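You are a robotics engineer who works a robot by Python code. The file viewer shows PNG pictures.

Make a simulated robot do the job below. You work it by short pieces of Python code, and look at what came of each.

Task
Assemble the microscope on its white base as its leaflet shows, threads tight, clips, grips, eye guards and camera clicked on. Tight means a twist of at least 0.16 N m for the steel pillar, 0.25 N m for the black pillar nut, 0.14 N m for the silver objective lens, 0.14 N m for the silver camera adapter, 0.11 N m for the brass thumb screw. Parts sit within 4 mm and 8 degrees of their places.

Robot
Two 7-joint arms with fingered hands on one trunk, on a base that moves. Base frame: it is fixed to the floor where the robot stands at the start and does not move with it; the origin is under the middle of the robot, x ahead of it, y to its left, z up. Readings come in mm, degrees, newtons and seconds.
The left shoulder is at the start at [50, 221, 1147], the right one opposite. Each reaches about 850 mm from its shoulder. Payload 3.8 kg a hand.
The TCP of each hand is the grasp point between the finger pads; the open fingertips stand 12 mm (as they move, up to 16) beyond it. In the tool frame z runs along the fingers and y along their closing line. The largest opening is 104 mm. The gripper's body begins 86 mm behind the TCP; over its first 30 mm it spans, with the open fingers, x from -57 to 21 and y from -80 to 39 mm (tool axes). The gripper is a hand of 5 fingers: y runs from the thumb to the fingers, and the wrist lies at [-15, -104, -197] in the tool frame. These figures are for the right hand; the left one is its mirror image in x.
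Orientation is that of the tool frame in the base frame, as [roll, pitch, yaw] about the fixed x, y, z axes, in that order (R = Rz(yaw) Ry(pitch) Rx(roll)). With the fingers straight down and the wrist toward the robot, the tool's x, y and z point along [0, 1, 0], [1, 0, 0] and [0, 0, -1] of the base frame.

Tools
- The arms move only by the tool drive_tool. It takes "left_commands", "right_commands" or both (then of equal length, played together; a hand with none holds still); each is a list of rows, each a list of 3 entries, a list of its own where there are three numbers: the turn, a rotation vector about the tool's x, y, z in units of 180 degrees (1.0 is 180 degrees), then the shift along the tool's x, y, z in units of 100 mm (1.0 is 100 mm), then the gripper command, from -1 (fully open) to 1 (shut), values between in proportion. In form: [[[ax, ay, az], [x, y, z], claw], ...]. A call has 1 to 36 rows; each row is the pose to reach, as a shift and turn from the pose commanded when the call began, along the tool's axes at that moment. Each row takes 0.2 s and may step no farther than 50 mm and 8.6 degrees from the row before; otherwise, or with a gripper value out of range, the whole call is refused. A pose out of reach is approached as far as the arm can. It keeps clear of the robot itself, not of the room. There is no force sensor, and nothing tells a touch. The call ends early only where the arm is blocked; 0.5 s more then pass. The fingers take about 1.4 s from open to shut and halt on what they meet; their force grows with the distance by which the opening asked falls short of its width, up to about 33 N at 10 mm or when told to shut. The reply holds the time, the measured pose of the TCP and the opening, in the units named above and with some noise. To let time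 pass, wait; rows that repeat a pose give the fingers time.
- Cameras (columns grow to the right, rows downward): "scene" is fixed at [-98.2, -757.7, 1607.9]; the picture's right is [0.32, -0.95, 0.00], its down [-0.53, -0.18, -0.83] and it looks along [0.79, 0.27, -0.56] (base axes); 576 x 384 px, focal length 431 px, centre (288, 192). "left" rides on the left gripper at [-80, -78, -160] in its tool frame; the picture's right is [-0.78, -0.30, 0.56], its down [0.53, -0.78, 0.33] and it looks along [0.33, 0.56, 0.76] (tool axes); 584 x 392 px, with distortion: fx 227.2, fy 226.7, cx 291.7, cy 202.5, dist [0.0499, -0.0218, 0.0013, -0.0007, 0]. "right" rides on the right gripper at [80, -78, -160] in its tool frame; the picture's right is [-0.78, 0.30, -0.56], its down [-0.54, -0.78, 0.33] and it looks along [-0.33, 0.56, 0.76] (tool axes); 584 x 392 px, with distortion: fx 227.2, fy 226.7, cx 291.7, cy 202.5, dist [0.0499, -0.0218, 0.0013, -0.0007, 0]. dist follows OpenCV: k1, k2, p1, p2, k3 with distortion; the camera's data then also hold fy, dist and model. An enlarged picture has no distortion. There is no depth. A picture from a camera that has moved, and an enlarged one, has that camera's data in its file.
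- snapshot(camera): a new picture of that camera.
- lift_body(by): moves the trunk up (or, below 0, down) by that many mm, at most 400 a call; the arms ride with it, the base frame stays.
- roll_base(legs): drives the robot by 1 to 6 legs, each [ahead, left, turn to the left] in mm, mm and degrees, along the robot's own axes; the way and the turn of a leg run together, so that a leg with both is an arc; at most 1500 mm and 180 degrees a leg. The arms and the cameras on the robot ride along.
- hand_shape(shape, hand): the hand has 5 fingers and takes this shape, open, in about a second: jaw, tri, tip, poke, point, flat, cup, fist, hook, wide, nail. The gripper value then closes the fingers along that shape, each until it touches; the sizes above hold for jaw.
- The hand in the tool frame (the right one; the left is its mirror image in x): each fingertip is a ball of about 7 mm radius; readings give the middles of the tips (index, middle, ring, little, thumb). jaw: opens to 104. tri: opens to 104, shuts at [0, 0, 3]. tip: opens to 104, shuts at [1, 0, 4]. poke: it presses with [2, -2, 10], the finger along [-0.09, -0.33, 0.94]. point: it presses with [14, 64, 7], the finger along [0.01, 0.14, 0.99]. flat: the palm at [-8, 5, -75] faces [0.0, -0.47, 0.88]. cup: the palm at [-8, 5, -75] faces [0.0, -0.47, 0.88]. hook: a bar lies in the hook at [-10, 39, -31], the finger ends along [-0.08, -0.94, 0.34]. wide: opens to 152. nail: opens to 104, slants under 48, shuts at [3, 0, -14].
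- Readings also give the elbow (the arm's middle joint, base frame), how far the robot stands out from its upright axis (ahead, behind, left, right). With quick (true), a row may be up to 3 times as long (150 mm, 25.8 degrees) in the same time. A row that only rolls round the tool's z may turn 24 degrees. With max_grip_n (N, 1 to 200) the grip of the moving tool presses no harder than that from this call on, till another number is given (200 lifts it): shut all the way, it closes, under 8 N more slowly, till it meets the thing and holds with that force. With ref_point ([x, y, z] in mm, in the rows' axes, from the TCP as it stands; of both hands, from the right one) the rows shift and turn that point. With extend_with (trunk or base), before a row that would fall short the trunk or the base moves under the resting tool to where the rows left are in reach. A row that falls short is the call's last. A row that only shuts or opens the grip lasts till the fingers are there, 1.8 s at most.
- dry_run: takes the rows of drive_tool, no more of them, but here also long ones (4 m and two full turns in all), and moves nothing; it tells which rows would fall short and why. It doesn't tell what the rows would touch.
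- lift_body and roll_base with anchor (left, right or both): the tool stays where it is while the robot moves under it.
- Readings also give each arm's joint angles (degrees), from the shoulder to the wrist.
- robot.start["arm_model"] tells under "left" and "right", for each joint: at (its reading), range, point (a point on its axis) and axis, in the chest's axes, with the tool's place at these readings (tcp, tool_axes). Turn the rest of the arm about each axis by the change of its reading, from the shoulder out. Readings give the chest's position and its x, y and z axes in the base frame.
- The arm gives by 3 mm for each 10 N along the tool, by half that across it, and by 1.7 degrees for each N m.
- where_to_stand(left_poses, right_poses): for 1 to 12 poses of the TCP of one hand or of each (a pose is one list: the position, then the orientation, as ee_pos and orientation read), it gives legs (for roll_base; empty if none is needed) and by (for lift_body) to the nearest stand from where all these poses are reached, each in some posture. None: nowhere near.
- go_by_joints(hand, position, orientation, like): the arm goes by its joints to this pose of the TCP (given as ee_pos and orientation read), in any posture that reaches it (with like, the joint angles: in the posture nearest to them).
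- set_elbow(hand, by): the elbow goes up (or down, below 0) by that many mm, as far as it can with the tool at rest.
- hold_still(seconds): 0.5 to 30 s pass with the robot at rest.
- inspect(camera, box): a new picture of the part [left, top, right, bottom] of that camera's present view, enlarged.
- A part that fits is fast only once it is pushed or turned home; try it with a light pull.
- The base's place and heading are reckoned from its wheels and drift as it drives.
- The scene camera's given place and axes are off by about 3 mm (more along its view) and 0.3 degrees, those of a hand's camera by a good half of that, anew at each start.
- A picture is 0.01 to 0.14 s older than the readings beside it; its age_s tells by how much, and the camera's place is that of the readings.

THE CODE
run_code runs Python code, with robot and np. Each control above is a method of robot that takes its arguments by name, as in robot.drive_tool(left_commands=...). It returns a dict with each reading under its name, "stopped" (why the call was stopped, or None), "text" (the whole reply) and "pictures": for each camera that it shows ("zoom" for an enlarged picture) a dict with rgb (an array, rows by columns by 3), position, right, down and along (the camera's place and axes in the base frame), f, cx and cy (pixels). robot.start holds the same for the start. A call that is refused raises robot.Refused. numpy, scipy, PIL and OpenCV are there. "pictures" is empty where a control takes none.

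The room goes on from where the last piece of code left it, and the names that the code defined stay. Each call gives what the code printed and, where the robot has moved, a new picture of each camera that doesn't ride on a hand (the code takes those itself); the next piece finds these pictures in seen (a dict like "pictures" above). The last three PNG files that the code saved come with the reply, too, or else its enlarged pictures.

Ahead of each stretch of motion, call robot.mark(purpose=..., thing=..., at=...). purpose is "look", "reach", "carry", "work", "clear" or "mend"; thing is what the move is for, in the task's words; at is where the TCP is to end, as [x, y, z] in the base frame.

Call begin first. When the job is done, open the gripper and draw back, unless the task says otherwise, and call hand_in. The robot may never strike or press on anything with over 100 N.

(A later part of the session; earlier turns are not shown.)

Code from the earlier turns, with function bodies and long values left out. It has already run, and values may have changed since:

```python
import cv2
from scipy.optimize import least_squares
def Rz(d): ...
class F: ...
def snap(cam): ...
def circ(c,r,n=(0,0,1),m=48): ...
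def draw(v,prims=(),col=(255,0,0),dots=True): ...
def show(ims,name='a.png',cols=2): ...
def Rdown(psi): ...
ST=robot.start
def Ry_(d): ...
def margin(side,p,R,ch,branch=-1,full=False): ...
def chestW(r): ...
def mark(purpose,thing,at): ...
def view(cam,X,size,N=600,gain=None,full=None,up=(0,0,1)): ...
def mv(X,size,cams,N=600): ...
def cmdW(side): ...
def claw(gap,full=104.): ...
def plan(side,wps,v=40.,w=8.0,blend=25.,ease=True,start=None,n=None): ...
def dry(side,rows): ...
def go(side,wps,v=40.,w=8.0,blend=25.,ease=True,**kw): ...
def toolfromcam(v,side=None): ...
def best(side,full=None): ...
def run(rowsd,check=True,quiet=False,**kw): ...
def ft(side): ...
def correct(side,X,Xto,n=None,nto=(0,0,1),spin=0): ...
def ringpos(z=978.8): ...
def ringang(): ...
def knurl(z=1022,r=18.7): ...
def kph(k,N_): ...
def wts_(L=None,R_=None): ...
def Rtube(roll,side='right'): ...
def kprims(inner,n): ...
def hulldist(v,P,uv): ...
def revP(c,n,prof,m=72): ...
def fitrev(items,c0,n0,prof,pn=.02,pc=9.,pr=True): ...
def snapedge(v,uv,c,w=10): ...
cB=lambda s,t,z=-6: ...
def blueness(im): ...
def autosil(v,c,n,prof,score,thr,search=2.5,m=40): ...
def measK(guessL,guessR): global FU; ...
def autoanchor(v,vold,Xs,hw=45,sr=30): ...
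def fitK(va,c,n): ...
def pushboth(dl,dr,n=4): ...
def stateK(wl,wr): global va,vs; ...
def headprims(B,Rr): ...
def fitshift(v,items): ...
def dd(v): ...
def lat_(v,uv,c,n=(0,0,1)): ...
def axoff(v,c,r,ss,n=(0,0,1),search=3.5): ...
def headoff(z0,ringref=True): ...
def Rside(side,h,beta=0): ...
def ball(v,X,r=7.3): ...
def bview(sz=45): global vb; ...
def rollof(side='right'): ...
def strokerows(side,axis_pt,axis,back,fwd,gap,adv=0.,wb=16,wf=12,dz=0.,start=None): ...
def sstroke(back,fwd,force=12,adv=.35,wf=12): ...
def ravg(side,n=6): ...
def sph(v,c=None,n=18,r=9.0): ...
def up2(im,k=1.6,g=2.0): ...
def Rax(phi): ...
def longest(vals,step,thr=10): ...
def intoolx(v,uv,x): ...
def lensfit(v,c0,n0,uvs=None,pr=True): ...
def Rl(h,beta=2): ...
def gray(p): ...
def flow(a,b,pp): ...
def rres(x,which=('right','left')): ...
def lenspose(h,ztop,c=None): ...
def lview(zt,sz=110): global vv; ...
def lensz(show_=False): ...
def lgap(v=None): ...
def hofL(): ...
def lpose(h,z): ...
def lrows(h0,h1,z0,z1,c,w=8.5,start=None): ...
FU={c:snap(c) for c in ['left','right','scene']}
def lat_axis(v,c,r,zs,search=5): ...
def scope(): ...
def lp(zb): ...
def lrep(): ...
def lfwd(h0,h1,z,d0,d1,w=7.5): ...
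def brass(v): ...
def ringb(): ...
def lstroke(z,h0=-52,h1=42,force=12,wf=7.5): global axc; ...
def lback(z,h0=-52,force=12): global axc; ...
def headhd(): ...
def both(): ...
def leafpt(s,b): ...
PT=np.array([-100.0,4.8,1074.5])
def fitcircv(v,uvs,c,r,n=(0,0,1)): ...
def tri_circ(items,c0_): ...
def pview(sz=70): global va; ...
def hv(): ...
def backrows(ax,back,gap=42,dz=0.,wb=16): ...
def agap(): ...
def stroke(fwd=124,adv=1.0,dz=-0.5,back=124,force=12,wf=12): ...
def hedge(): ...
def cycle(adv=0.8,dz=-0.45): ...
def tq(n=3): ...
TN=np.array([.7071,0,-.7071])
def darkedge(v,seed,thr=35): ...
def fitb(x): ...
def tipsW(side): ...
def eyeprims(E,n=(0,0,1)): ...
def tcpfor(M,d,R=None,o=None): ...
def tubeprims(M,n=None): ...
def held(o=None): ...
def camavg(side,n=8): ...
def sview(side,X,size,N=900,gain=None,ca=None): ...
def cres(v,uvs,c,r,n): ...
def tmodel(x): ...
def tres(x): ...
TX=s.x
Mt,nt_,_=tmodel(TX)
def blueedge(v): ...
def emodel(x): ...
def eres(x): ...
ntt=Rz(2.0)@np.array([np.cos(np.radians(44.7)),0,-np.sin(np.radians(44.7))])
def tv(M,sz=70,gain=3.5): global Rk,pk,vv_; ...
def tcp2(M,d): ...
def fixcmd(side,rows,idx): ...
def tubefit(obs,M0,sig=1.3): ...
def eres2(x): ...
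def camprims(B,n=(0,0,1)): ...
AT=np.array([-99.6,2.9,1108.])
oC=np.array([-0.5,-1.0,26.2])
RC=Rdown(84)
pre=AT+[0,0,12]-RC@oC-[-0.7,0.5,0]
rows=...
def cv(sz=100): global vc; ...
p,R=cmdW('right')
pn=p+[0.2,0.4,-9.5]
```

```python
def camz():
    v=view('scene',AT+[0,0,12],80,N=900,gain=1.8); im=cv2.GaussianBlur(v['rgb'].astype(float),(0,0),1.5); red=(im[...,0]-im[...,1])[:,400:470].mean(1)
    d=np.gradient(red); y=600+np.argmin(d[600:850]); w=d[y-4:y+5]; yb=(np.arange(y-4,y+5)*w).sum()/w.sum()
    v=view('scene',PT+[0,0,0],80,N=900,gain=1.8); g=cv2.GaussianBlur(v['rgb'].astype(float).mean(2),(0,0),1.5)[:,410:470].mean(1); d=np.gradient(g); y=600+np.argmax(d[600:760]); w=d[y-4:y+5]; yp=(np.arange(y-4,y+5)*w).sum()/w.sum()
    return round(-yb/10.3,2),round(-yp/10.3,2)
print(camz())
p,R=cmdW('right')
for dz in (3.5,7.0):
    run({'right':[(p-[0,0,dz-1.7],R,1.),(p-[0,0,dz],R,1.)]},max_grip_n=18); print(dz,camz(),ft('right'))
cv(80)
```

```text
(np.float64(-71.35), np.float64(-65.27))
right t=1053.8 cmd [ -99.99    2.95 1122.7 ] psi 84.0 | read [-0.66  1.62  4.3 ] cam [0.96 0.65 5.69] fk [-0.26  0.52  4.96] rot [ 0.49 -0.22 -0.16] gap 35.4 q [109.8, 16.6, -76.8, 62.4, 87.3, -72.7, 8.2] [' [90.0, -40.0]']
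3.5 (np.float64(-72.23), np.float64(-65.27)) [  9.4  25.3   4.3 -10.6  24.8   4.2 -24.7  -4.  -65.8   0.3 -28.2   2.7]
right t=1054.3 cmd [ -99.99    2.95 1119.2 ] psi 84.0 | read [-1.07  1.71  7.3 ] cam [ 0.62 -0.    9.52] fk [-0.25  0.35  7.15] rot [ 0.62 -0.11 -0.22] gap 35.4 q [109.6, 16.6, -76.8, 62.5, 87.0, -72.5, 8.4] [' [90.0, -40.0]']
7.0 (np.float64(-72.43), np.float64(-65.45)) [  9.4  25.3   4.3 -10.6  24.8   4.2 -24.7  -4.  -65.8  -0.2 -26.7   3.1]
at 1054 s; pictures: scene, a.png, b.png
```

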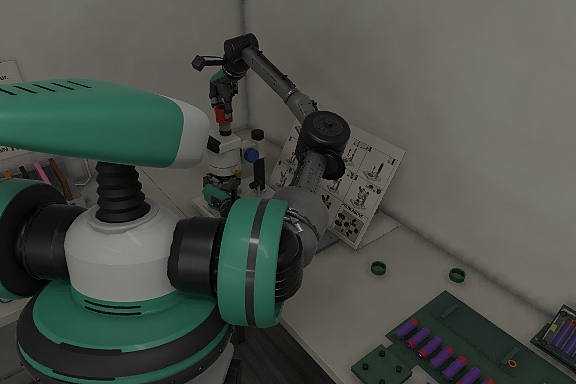

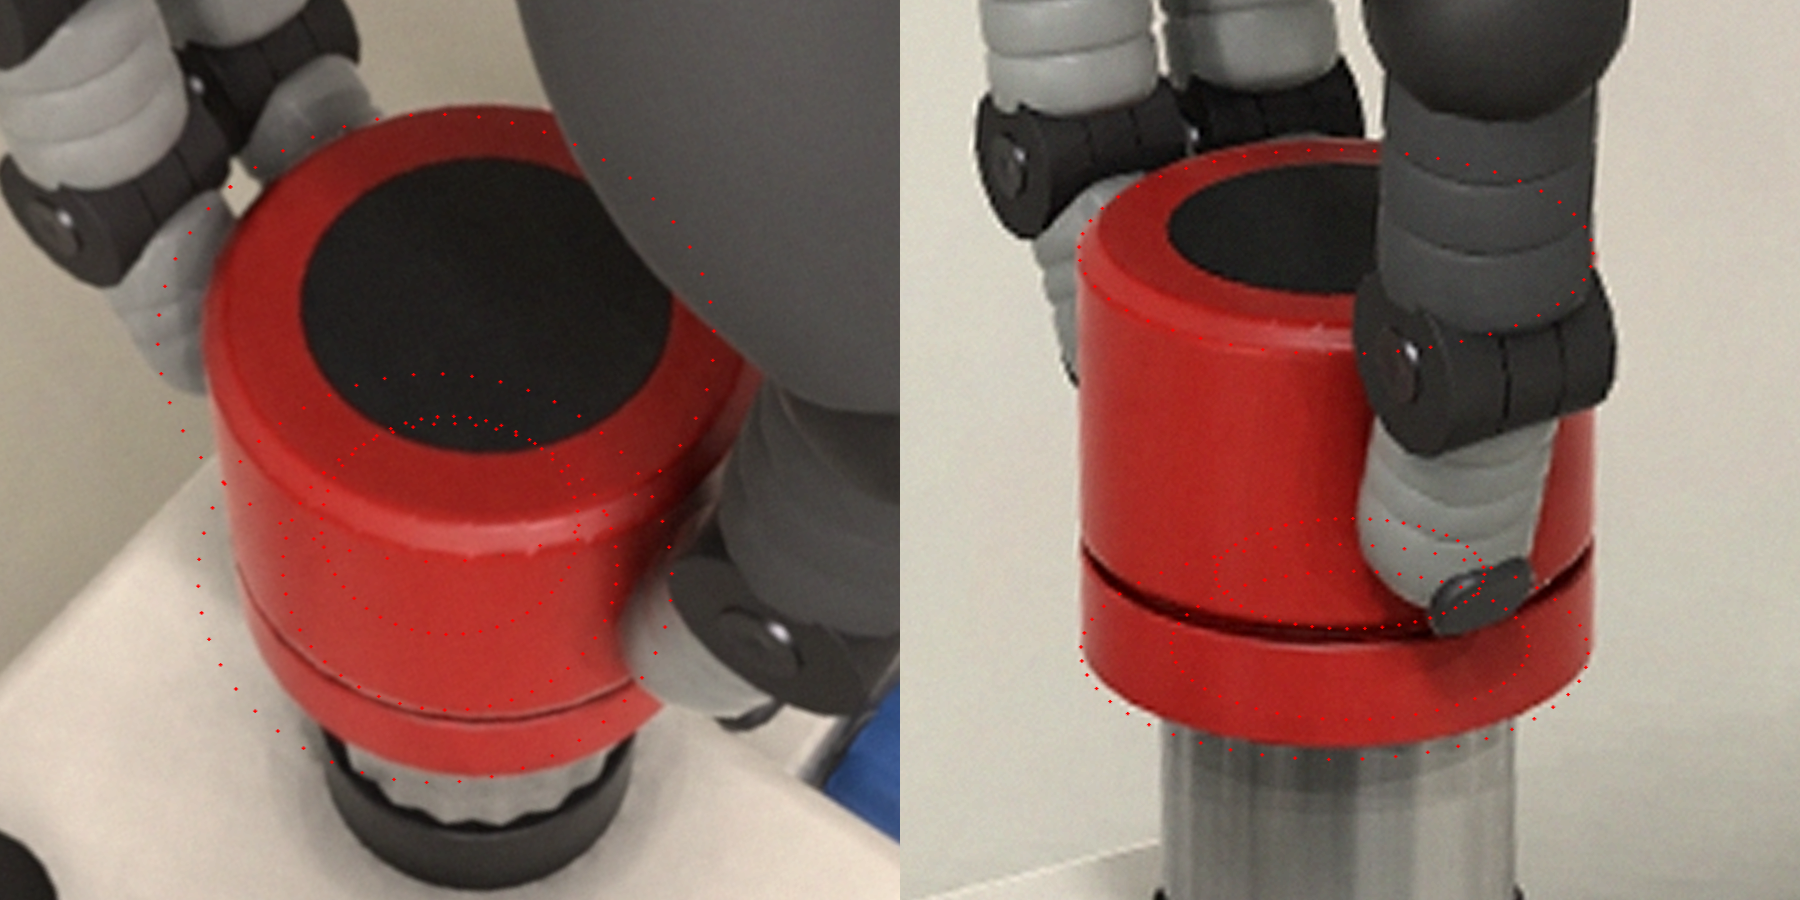

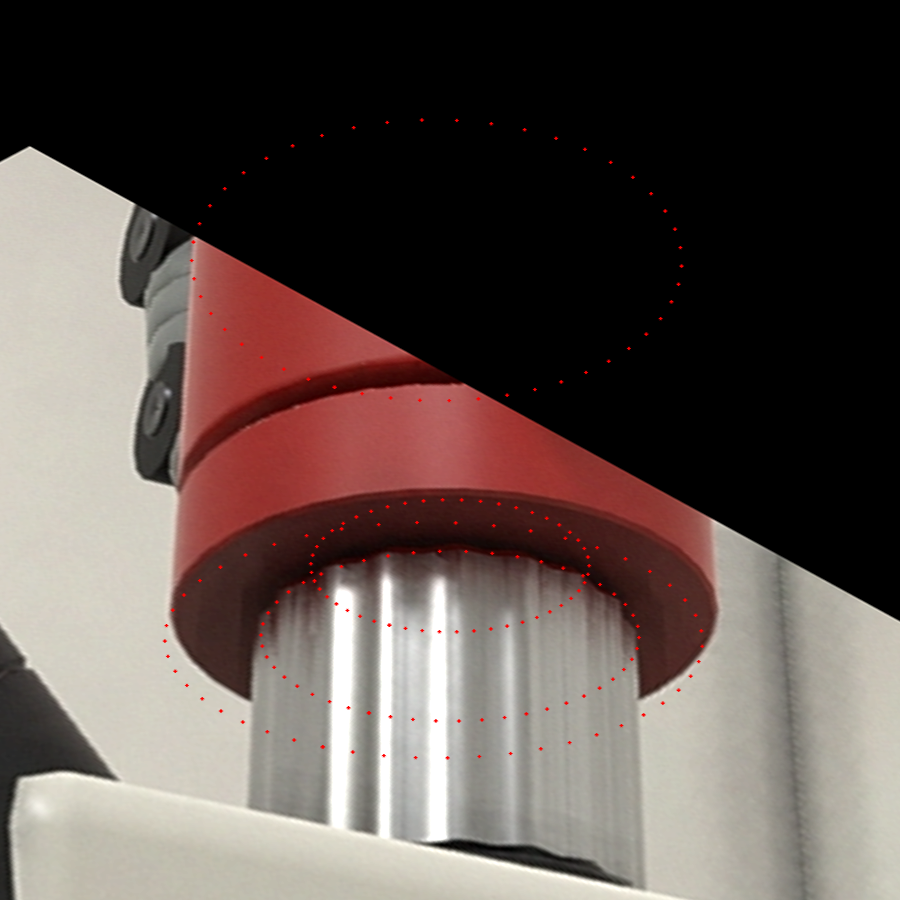

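```python
p,R=cmdW('right')
run({'right':[(p+[0,0,z],R,1.) for z in (3,6,8.5,10.0)]},max_grip_n=18); print(camz(),ft('right'))
```

```text
right t=1055.3 cmd [ -99.99    2.95 1129.2 ] psi 84.0 | read [0.26 1.5  0.6 ] cam [ 1.22 -0.29 -0.9 ] fk [ 0.17  0.56 -0.7 ] rot [ 0.05 -0.03 -0.26] gap 35.3 q [109.9, 16.3, -76.5, 62.0, 87.2, -73.3, 8.2] [' [90.0, -40.0]']
(np.float64(-72.14), np.float64(-65.25)) [  9.4  25.3   4.3 -10.6  24.8   4.2 -24.7  -4.  -65.8  -0.2 -28.5   3.1]
at 1055 s; pictures: scene, 3371_zoom.png, 3373_zoom.png
```

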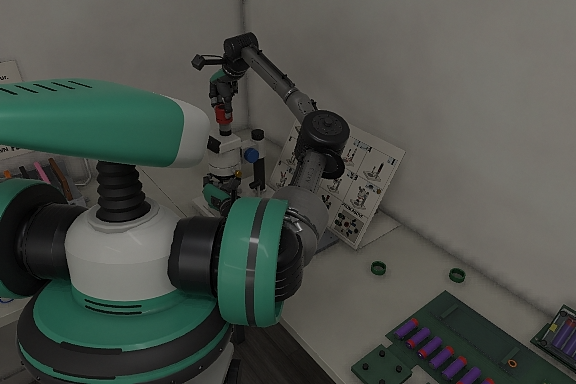

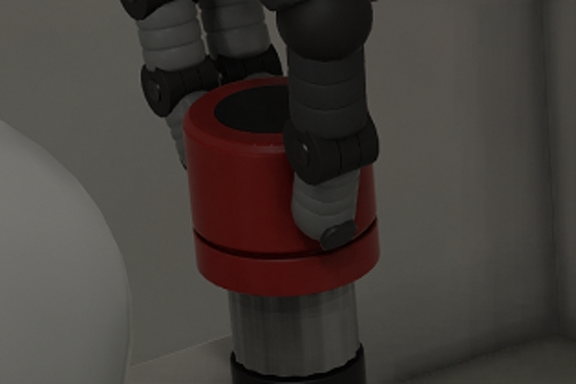

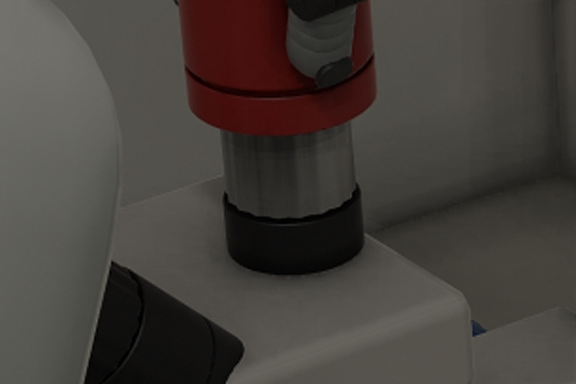

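```python
p,R=cmdW('right')
run({'right':[(p+[0,0,z],R,1.) for z in (1.2,2.3)]},max_grip_n=18); print(camz(),ft('right'),ringb(),hedge())
v=hv(); show([v,view('left',AT+[0,0,0],80,N=900)],'a.png')
```

```text
right t=1055.8 cmd [ -99.99    2.95 1131.5 ] psi 84.0 | read [ 0.42  1.61 -1.3 ] cam [ 1.37 -0.11 -2.86] fk [-0.23  1.05 -3.08] rot [ 0.04 -0.02 -0.26] gap 35.2 q [109.9, 16.2, -76.5, 61.9, 87.2, -73.3, 8.2] [' [90.0, -40.0]']
(np.float64(-72.12), np.float64(-65.22)) [  9.4  25.3   4.3 -10.6  24.8   4.2 -24.7  -4.  -65.8  -0.2 -28.5   3.1] 2.1 (np.int64(723), np.int64(396))
at 1056 s; pictures: scene, a.png
```

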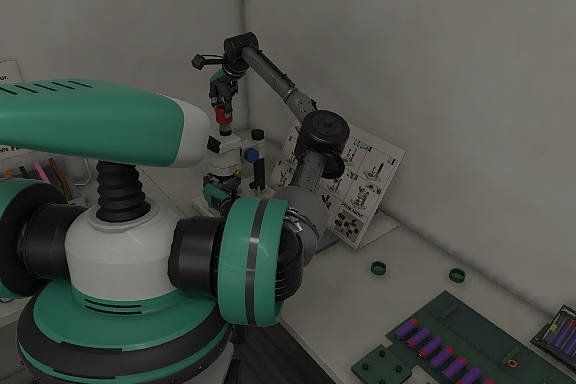

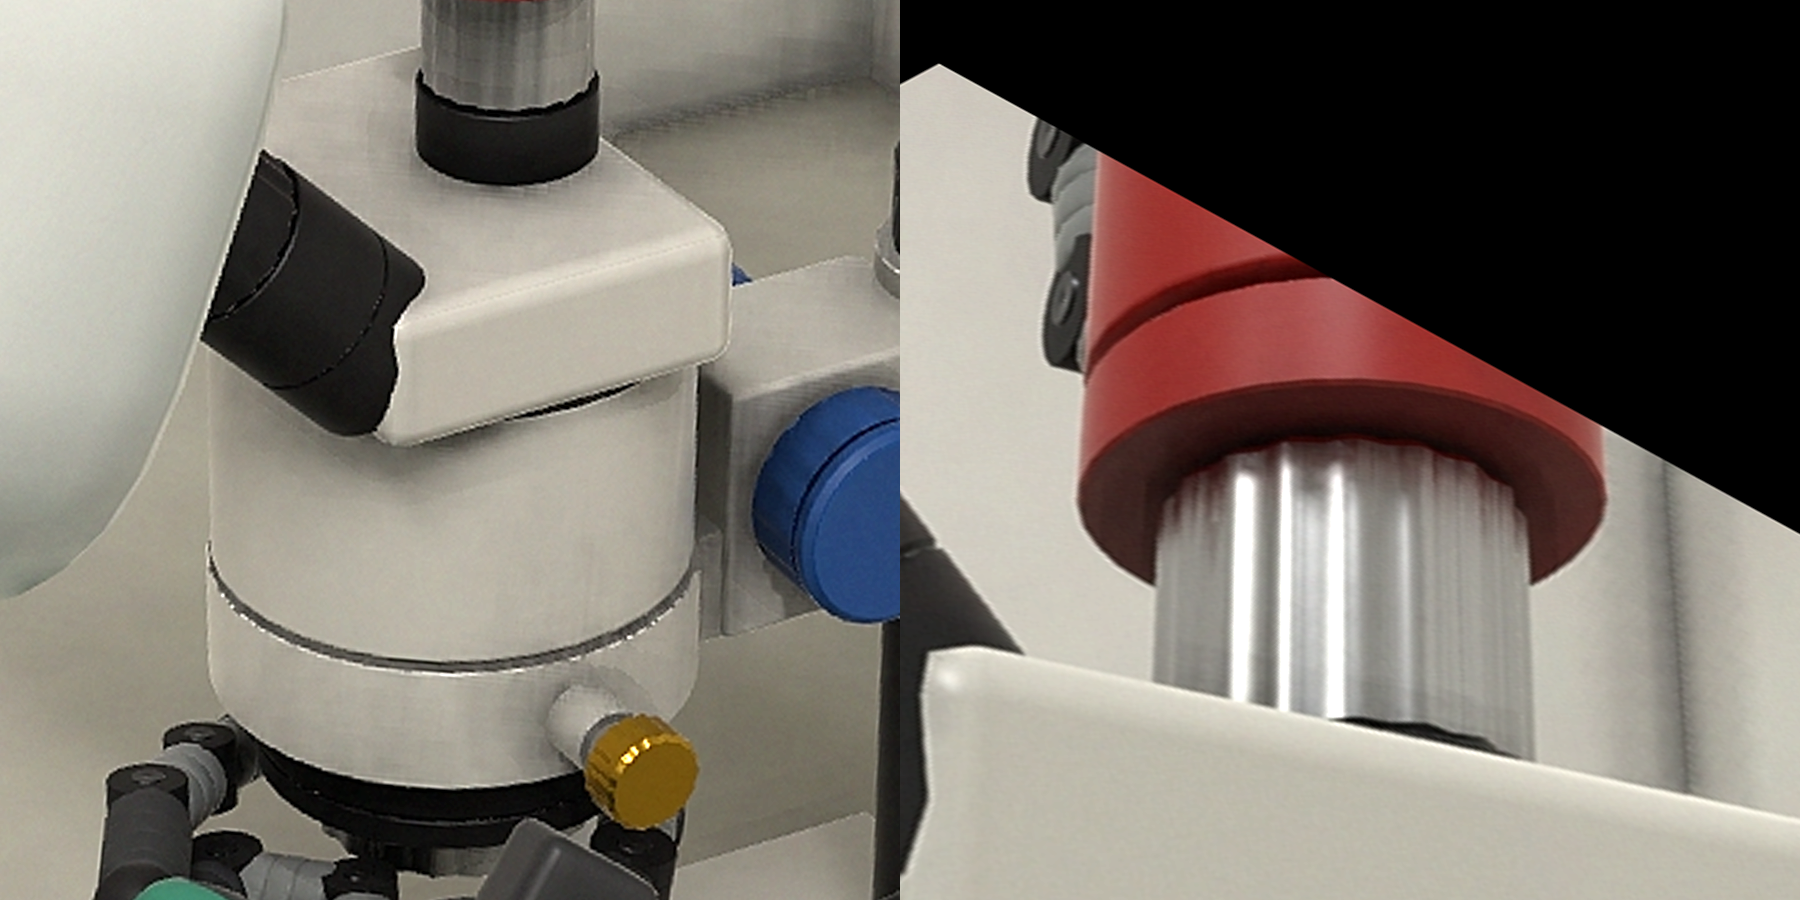

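```python
G1=np.array([57.4,-466.,815.]); Rp=Rdown(74)
p,R=cmdW('right'); mark('clear','red camera',p+[0,0,45])
run({'right':[(p-[0,0,3.5],R,1.0),(p-[0,0,3.5],R,claw(58))]},max_grip_n=18,quiet=True)
rows=plan('right',[(p+[0,-2,48],R,claw(60)),(np.array([-45,-170,1160.]),Rdown(80),claw(58)),(np.array([35,-420,975.]),Rp,claw(56)),(G1+[0,-1,85],Rp,claw(56)),(G1+[0,-1,28],Rp,claw(56))],v=[20,42,45,34,18],blend=40)
print(len(rows),dry('right',rows)[:30],[int(margin('right',r_[0],r_[1],chestW(ST))) for r_ in rows])
mark('reach','green eye guard',G1)
run({'right':rows},max_grip_n=16)
print(ringb(),hedge(),camz())
FU.update({c:snap(c) for c in ['right','scene']})
def gprims(B,n=(0,0,1)):
    n=np.array(n,float); return [circ(B,18.8,n),circ(B+n*15.3,18.8,n),circ(B+n*14.3,14.7,n)]
va=mv(G1+[0,0,8],120,['right','scene'],N=900); show([draw(v,gprims(np.r_[G1[:2],801.5])+[ball(v,t) for t in tipsW('right')]) for v in va],'a.png')
```

```text
22 every row is in reach
right fi [30, 30, 29, 33, 44, 43, 42, 43, 44, 38, 34, 30, 28, 27, 27, 28, 30, 31, 33, 33, 34, 35]
right t=1062.4 cmd [  57.4 -467.   843. ] psi 74.0 | read [0.46 1.26 2.1 ] cam [ 1.73 -0.6   4.49] fk [1.11 0.18 1.2 ] rot [ 0.18 -0.19 -0.06] gap 56.2 q [81.0, 101.2, -93.3, 108.6, 108.2, -36.9, -35.0] [' [170.0, -160.0]']
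2.2 (np.int64(722), np.int64(396)) (np.float64(-72.15), np.float64(-65.25))
at 1062 s; pictures: scene, a.png
```

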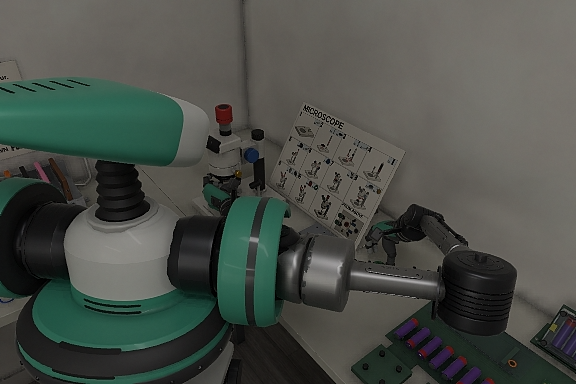

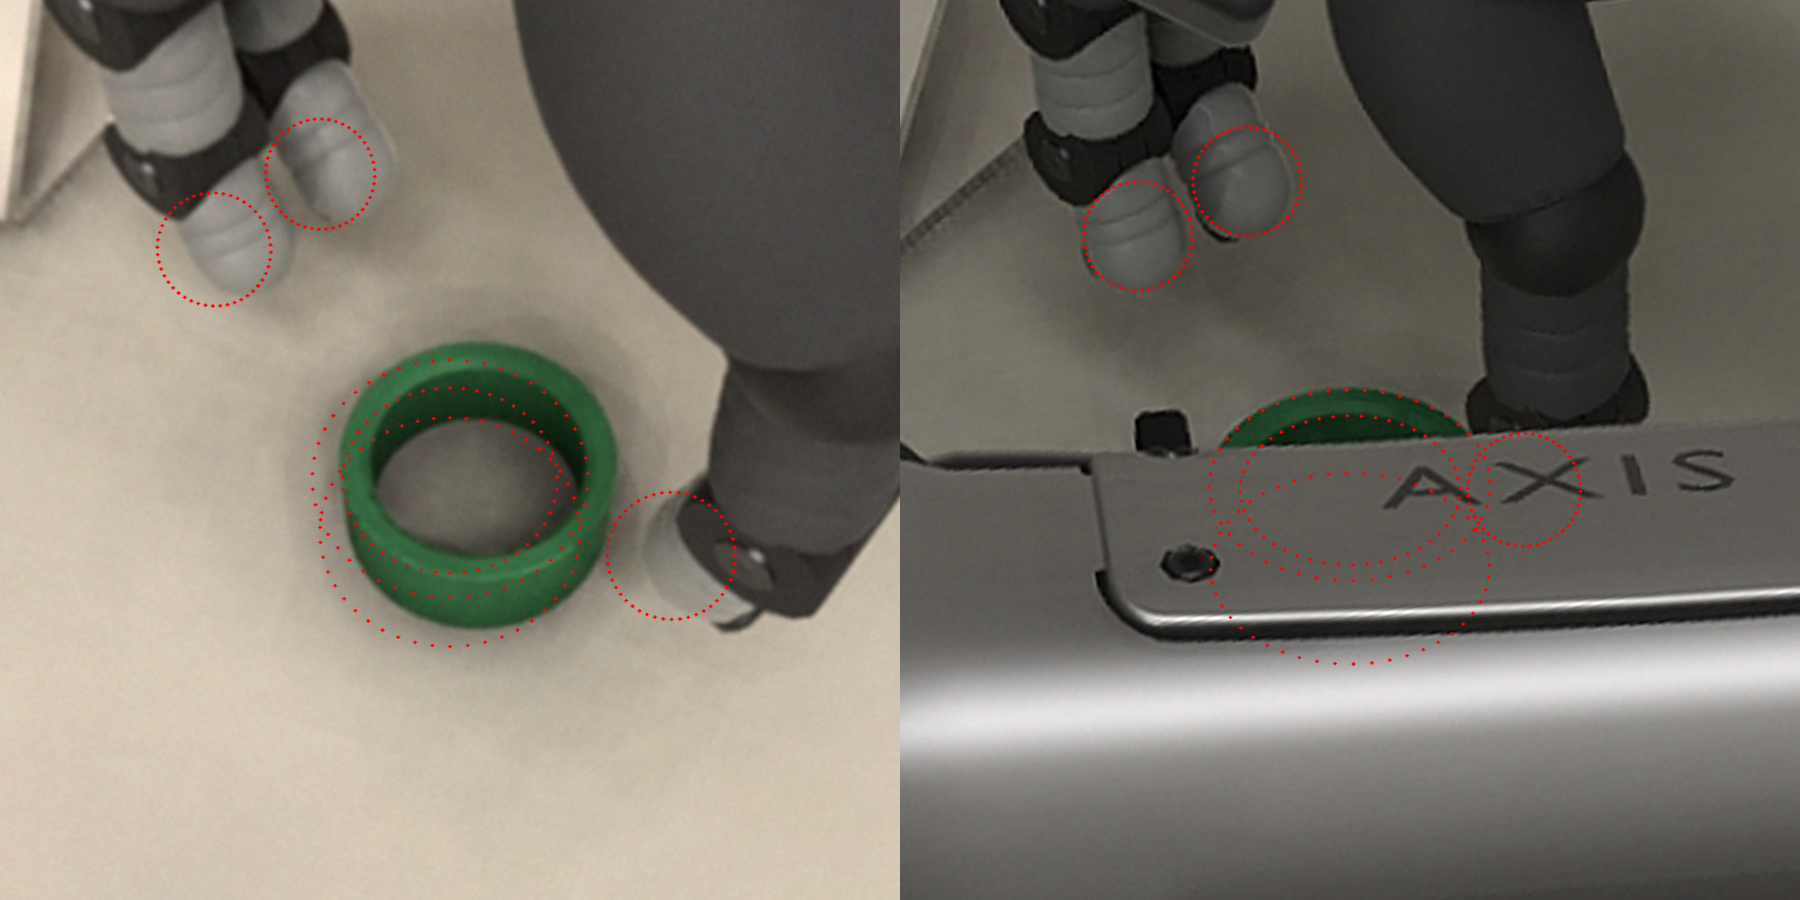

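```python
pg=np.array([58.2,-465.2,814.3])
rows=plan('right',[(pg+[0,0,16],Rp,claw(54)),(pg,Rp,claw(50))],v=13,blend=6); rows.append((pg,Rp,1.0))
run({'right':rows},max_grip_n=14); print(ft('right')); zg=best('right')[0][2]; print(zg)
FU.update({c:snap(c) for c in ['right','scene']})
va=mv(G1+[0,0,-3],80,['right','scene'],N=900); show([draw(v,gprims(np.r_[G1[:2],801.5])+[ball(v,t) for t in tipsW('right')]) for v in va],'a.png')
vg0=va[0]; pk,Rk=toolfromcam(FU['right']); pg0,Rg0=pk,Rk
```

```text
right t=1064.7 cmd [  58.2 -465.2  814.3] psi 74.0 | read [ 0.36  1.12 -0.1 ] cam [ 1.62 -0.46  1.41] fk [ 1.39 -0.17 -0.54] rot [ 0.19 -0.19 -0.  ] gap 32.0 q [78.8, 98.6, -96.0, 106.2, 109.3, -32.2, -37.4] [' [10.0, -160.0]']
[  9.4  20.8   4.5  -9.   22.1   3.3 -24.8  -7.  -57.5   0.7 -24.4   3.3]
815.2568044141337
at 1065 s; pictures: scene, a.png
```

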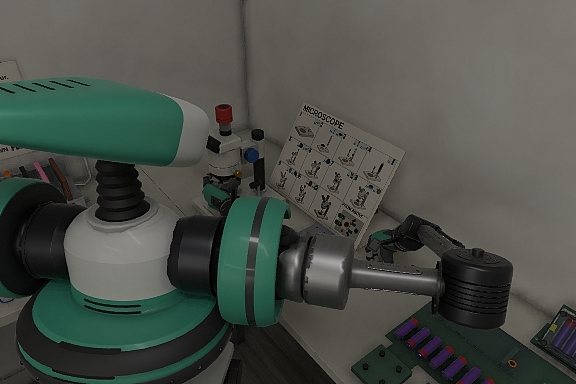

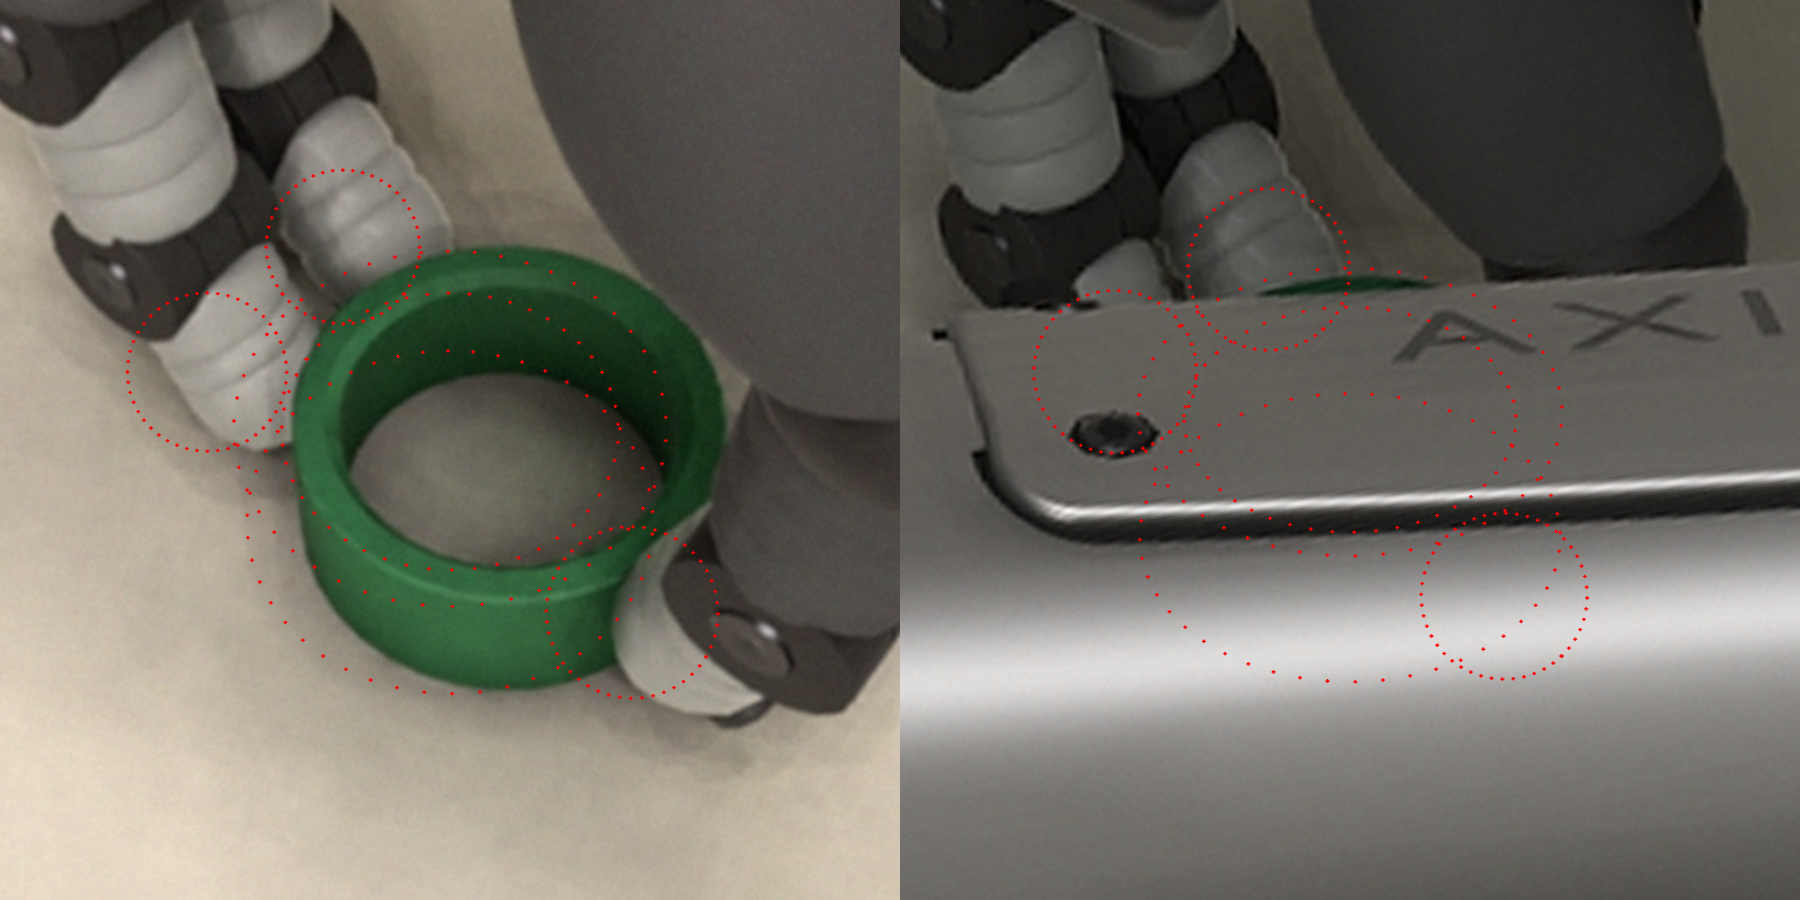

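```python
RG=Rz(2.0)@Ry_(-45.2)@Rdown(95); print(RG[:,2],ntt)
oG=np.array([-1.8,-2.8,13.6]); ET={k:Mt[k]+[0.2,-0.6,0]-ntt*30.2 for k in Mt}
def tcpg(T,d): return T-ntt*d-RG@oG-[0.3,1.2,0.6]
p,R=cmdW('right'); pre=tcpg(ET['L'],8)
rows=plan('right',[(p+[0,0,60],R,1.),(np.array([15,-385,990.]),Rdown(76),1.),(np.array([-65,-250,1125.]),Ry_(-20)@Rdown(80),1.),(np.array([-205,-95,1160.]),Ry_(-40)@Rdown(91),1.),(tcpg(ET['L'],40)+[0,-10,0],RG,1.),(pre,RG,1.)],v=[25,42,42,40,32,13],blend=45)
print(len(rows),dry('right',rows)[:30],[int(margin('right',r_[0],r_[1],chestW(ST))) for r_ in rows])
mark('carry','green eye guard',tcpg(ET['L'],-6))
run({'right':rows},max_grip_n=14); print(ft('right'),ringb(),hedge())
GX=np.r_[oG,0,0]
def gmodel(x): n=Rk@np.array([x[3],x[4],-1.]); return pk+Rk@x[:3],n/np.linalg.norm(n)
def gv(T,sz=75,gain=3.0):
    global pk,Rk,vv_
    FU['right']=snap('right'); pk,Rk=toolfromcam(FU['right']); vv_=view('right',T-TN*2,sz,N=900,full=FU['right'],gain=gain)
    B,n=gmodel(GX); show([vv_,draw(vv_,gprims(B,n)+[circ(T,10.3,ntt),circ(T+ntt*6,16.7,ntt),circ(T+ntt*(30.2+24.2),17,ntt)])],'a.png'); print('model: to top',Rk.T@(T-B))
gv(ET['L'])
v3=view('right',[-196,8,1096],130,N=1300,full=FU['right'],gain=3.5); show([v3],'b.png')
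```

```text
[ 0.71  0.02 -0.7 ] [ 0.71  0.02 -0.7 ]
25 every row is in reach
right fi [36, 35, 33, 30, 28, 26, 24, 21, 19, 18, 18, 19, 20, 21, 24, 28, 32, 33, 25, 23, 25, 24, 24, 24, 24]
right t=1070.2 cmd [-215.54   30.44 1110.07] psi 95.5 | read [0.26 0.11 1.73] cam [ 1.12 -0.14  1.82] fk [-1.47  1.35  2.07] rot [ 0.19 -0.22  0.13] gap 28.9 q [112.5, 1.7, -86.7, 81.9, 52.4, -81.7, 14.5] [' [80.0, -70.0]']
[  9.3  20.3   3.7  -9.   22.1   3.3 -25.1  -3.7 -64.9   0.1 -23.2   3.2] 2.2 (np.int64(722), np.int64(396))
model: to top [1.37 1.4  8.3 ]
at 1070 s; pictures: scene, a.png, b.png
```

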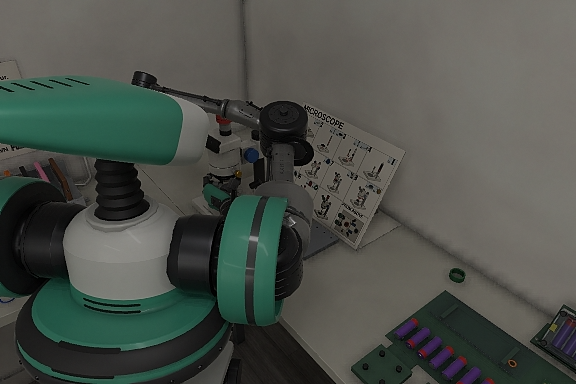

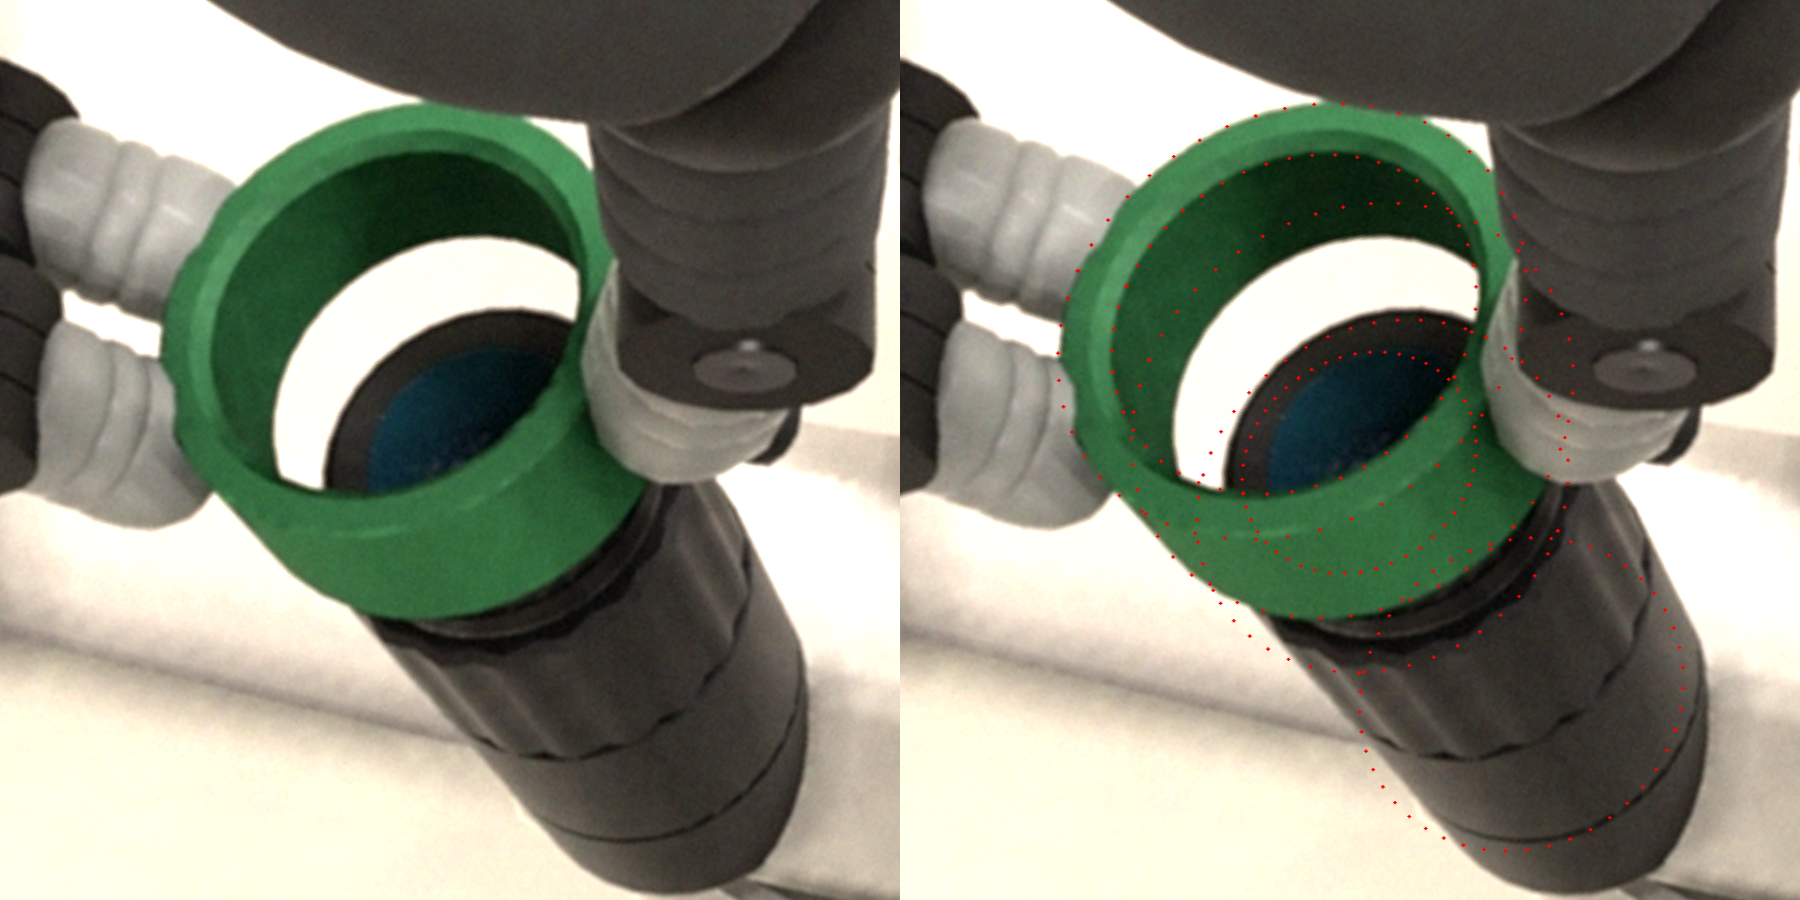

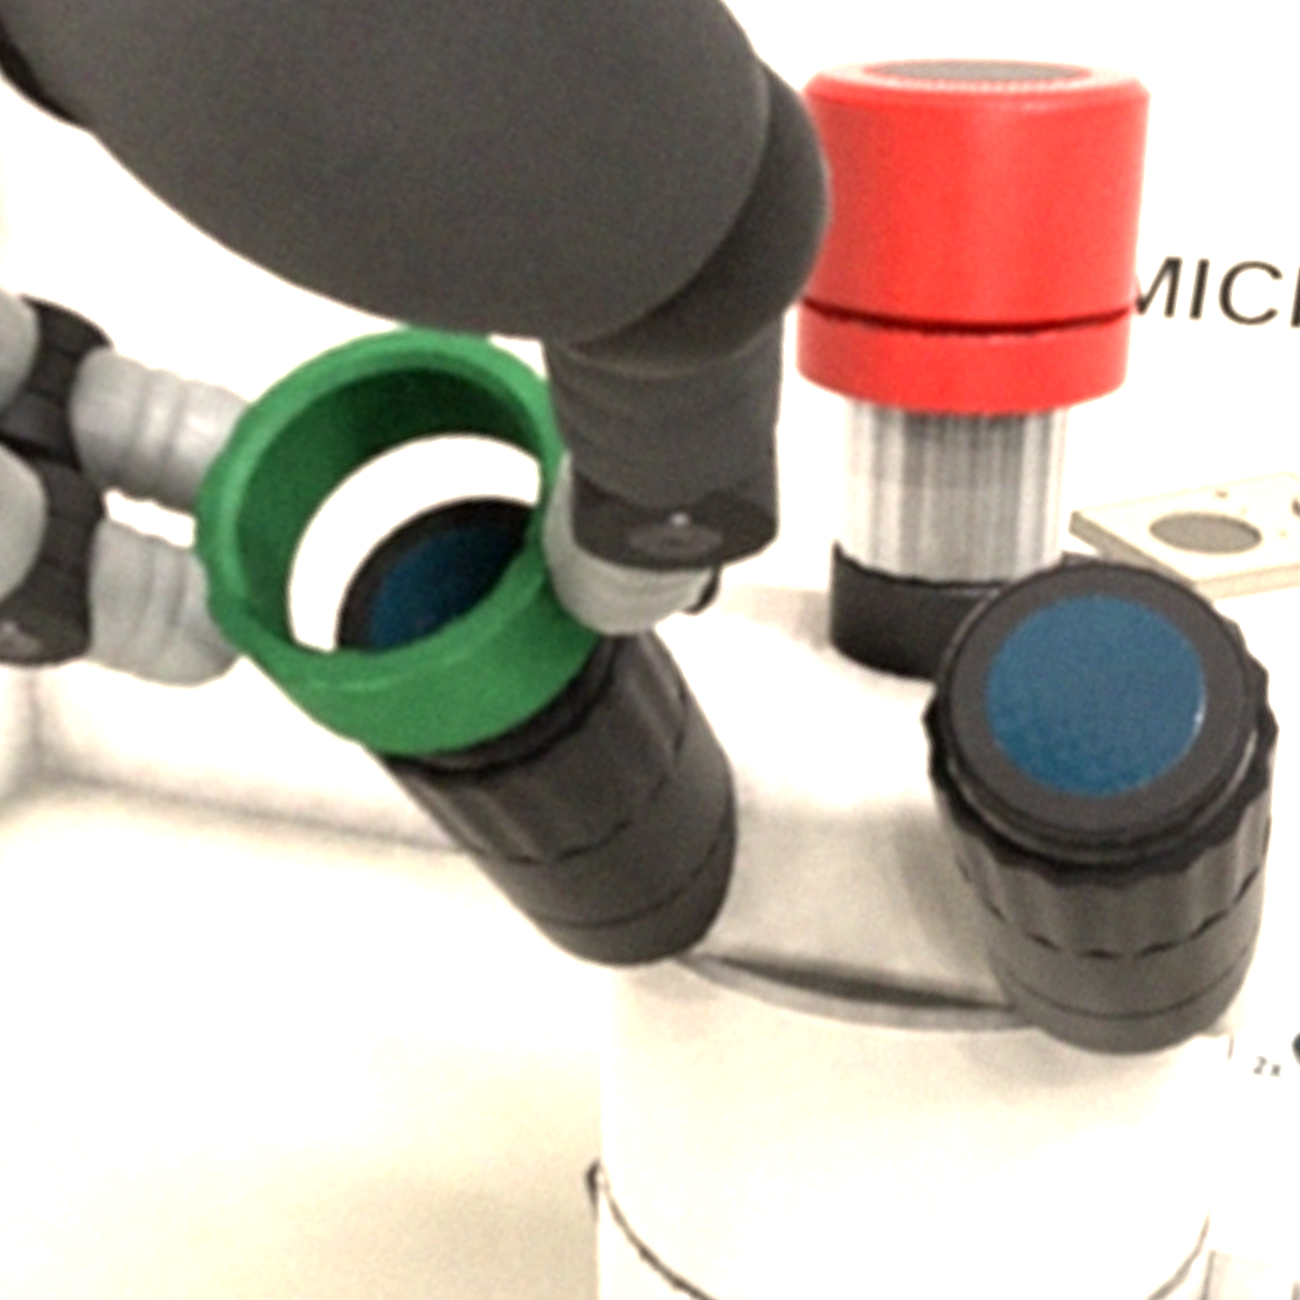

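```python
gl=blueedge(v3); gl=gl[::max(1,len(gl)//14)]
def efit(obs,T0,sig=1.3):
    cc={'s':(0.9,14.3),'l':(0,10.3),'g':(30.2+TX[8],TX[6])}
    def r_(x): return np.r_[np.concatenate([cres(v,uv,T0[s_]+x+nt_*cc[k][0],cc[k][1],nt_) for v,s_,k,uv in obs]),x/sig*.3]
    s=least_squares(r_,np.zeros(3),loss='soft_l1',f_scale=.3); print('eyepiece shift',s.x.round(2),s.fun.round(1)); return {k:T0[k]+s.x for k in T0}
ETn=efit([(vv_,'L','s',[(324,480),(332,425),(365,368),(420,326),(480,309),(530,308),(572,321)]),(vv_,'L','l',[(368,485),(373,435),(400,390),(450,355),(500,346),(550,362)]),
 (vv_,'L','g',[(570,830),(620,841),(680,833),(740,797),(785,740),(803,690)]),(v3,'R','l',gl),(v3,'R','g',[(1035,998),(1090,1016),(1160,1010),(1220,975)])],ET)
def gfit(v,tb,bi,bo,to,z0=13.6):
    def r_(x):
        B,n=gmodel(x); return np.r_[cres(v,tb,B+n*14.2,x[5],n),cres(v,bi,B+n*x[6],x[5],n),cres(v,bo,B+n*.3,18.8,n),cres(v,to,B+n*14.9,18.8,n),(x[2]-z0)/.8*.3,x[3:5]/.03*.3,(x[5]-14.7)/.2*.3,(x[6]-.3)/.6*.3]
    s=least_squares(r_,np.r_[GX[:5],14.7,.3],x_scale=[1,1,1,.02,.02,1,1],loss='soft_l1',f_scale=.3); print('guard',s.x.round(3),s.fun.round(1)); return s.x
GX=gfit(vv_,[(212,350),(225,285),(270,215),(340,170),(420,151),(490,163),(550,205),(578,260),(575,335),(545,400),(490,452),(420,485),(350,495),(280,480),(230,430)],
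 [(275,470),(273,420),(290,355),(335,292),(400,250),(470,235),(530,243),(575,268)],[(310,588),(380,615),(450,617),(520,598),(585,555),(635,497)],[(162,350),(180,275),(240,190),(330,125),(410,102)])
Bh,nh=gmodel(GX); print('to top',Rk.T@(ETn['L']-Bh),'tilt',np.degrees(Rk.T@(ntt+nh)))
```

```text
eyepiece shift [ 0.66 -1.69  0.7 ] [-0.1  0.2  0.5  0.4  0.1  0.1  0.  -0.3 -0.2 -0.2 -0.1 -0.1 -0.4  0.   0.1  0.1 -0.2 -0.2  0.1 -0.1 -0.  -0.   0.1 -0.2  0.  -0.1 -0.  -0.2 -0.2 -0.3 -0.2
 -0.2 -0.1 -0.   0.6  0.3 -0.1 -0.3  0.2 -0.4  0.2]
guard [-1.51 -3.31 12.69  0.01  0.   14.88  0.97] [ 0.1 -0.  -0.3 -0.1 -0.   0.1  0.  -0.1 -0.  -0.1  0.1  0.2  0.1 -0.2 -0.  -0.3  0.   0.1 -0.1 -0.1 -0.  -0.1 -0.  -0.1 -0.1 -0.2 -0.3 -0.1  0.1  0.2  0.1
  0.2 -0.1 -0.2 -0.3  0.   0.   0.3  0.3]
to top [0.31 0.12 9.14] tilt [ 0.43 -0.03  0.  ]
at 1070 s; pictures: none, as the robot has not moved
```

```python
pn,Rn=correct('right',Bh,ETn['L']+ntt*0.0,nh,-ntt)
go('right',[(pn-ntt*4,Rn,1.),(pn,Rn,1.)],v=4.5,blend=2,max_grip_n=16); gv(ETn['L'])
```

```text
right t=1071.5 cmd [-209.22   30.81 1103.51] psi 95.5 | read [2.07 0.66 0.69] cam [-0.13  0.36  1.18] fk [-1.05  1.13  0.88] rot [-0.03 -0.28  0.15] gap 28.8 q [111.7, 2.3, -87.1, 81.8, 52.2, -81.0, 14.1] [' [90.0, -70.0]']
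model: to top [-1.25 -0.64  0.44]
at 1072 s; pictures: scene, a.png
```

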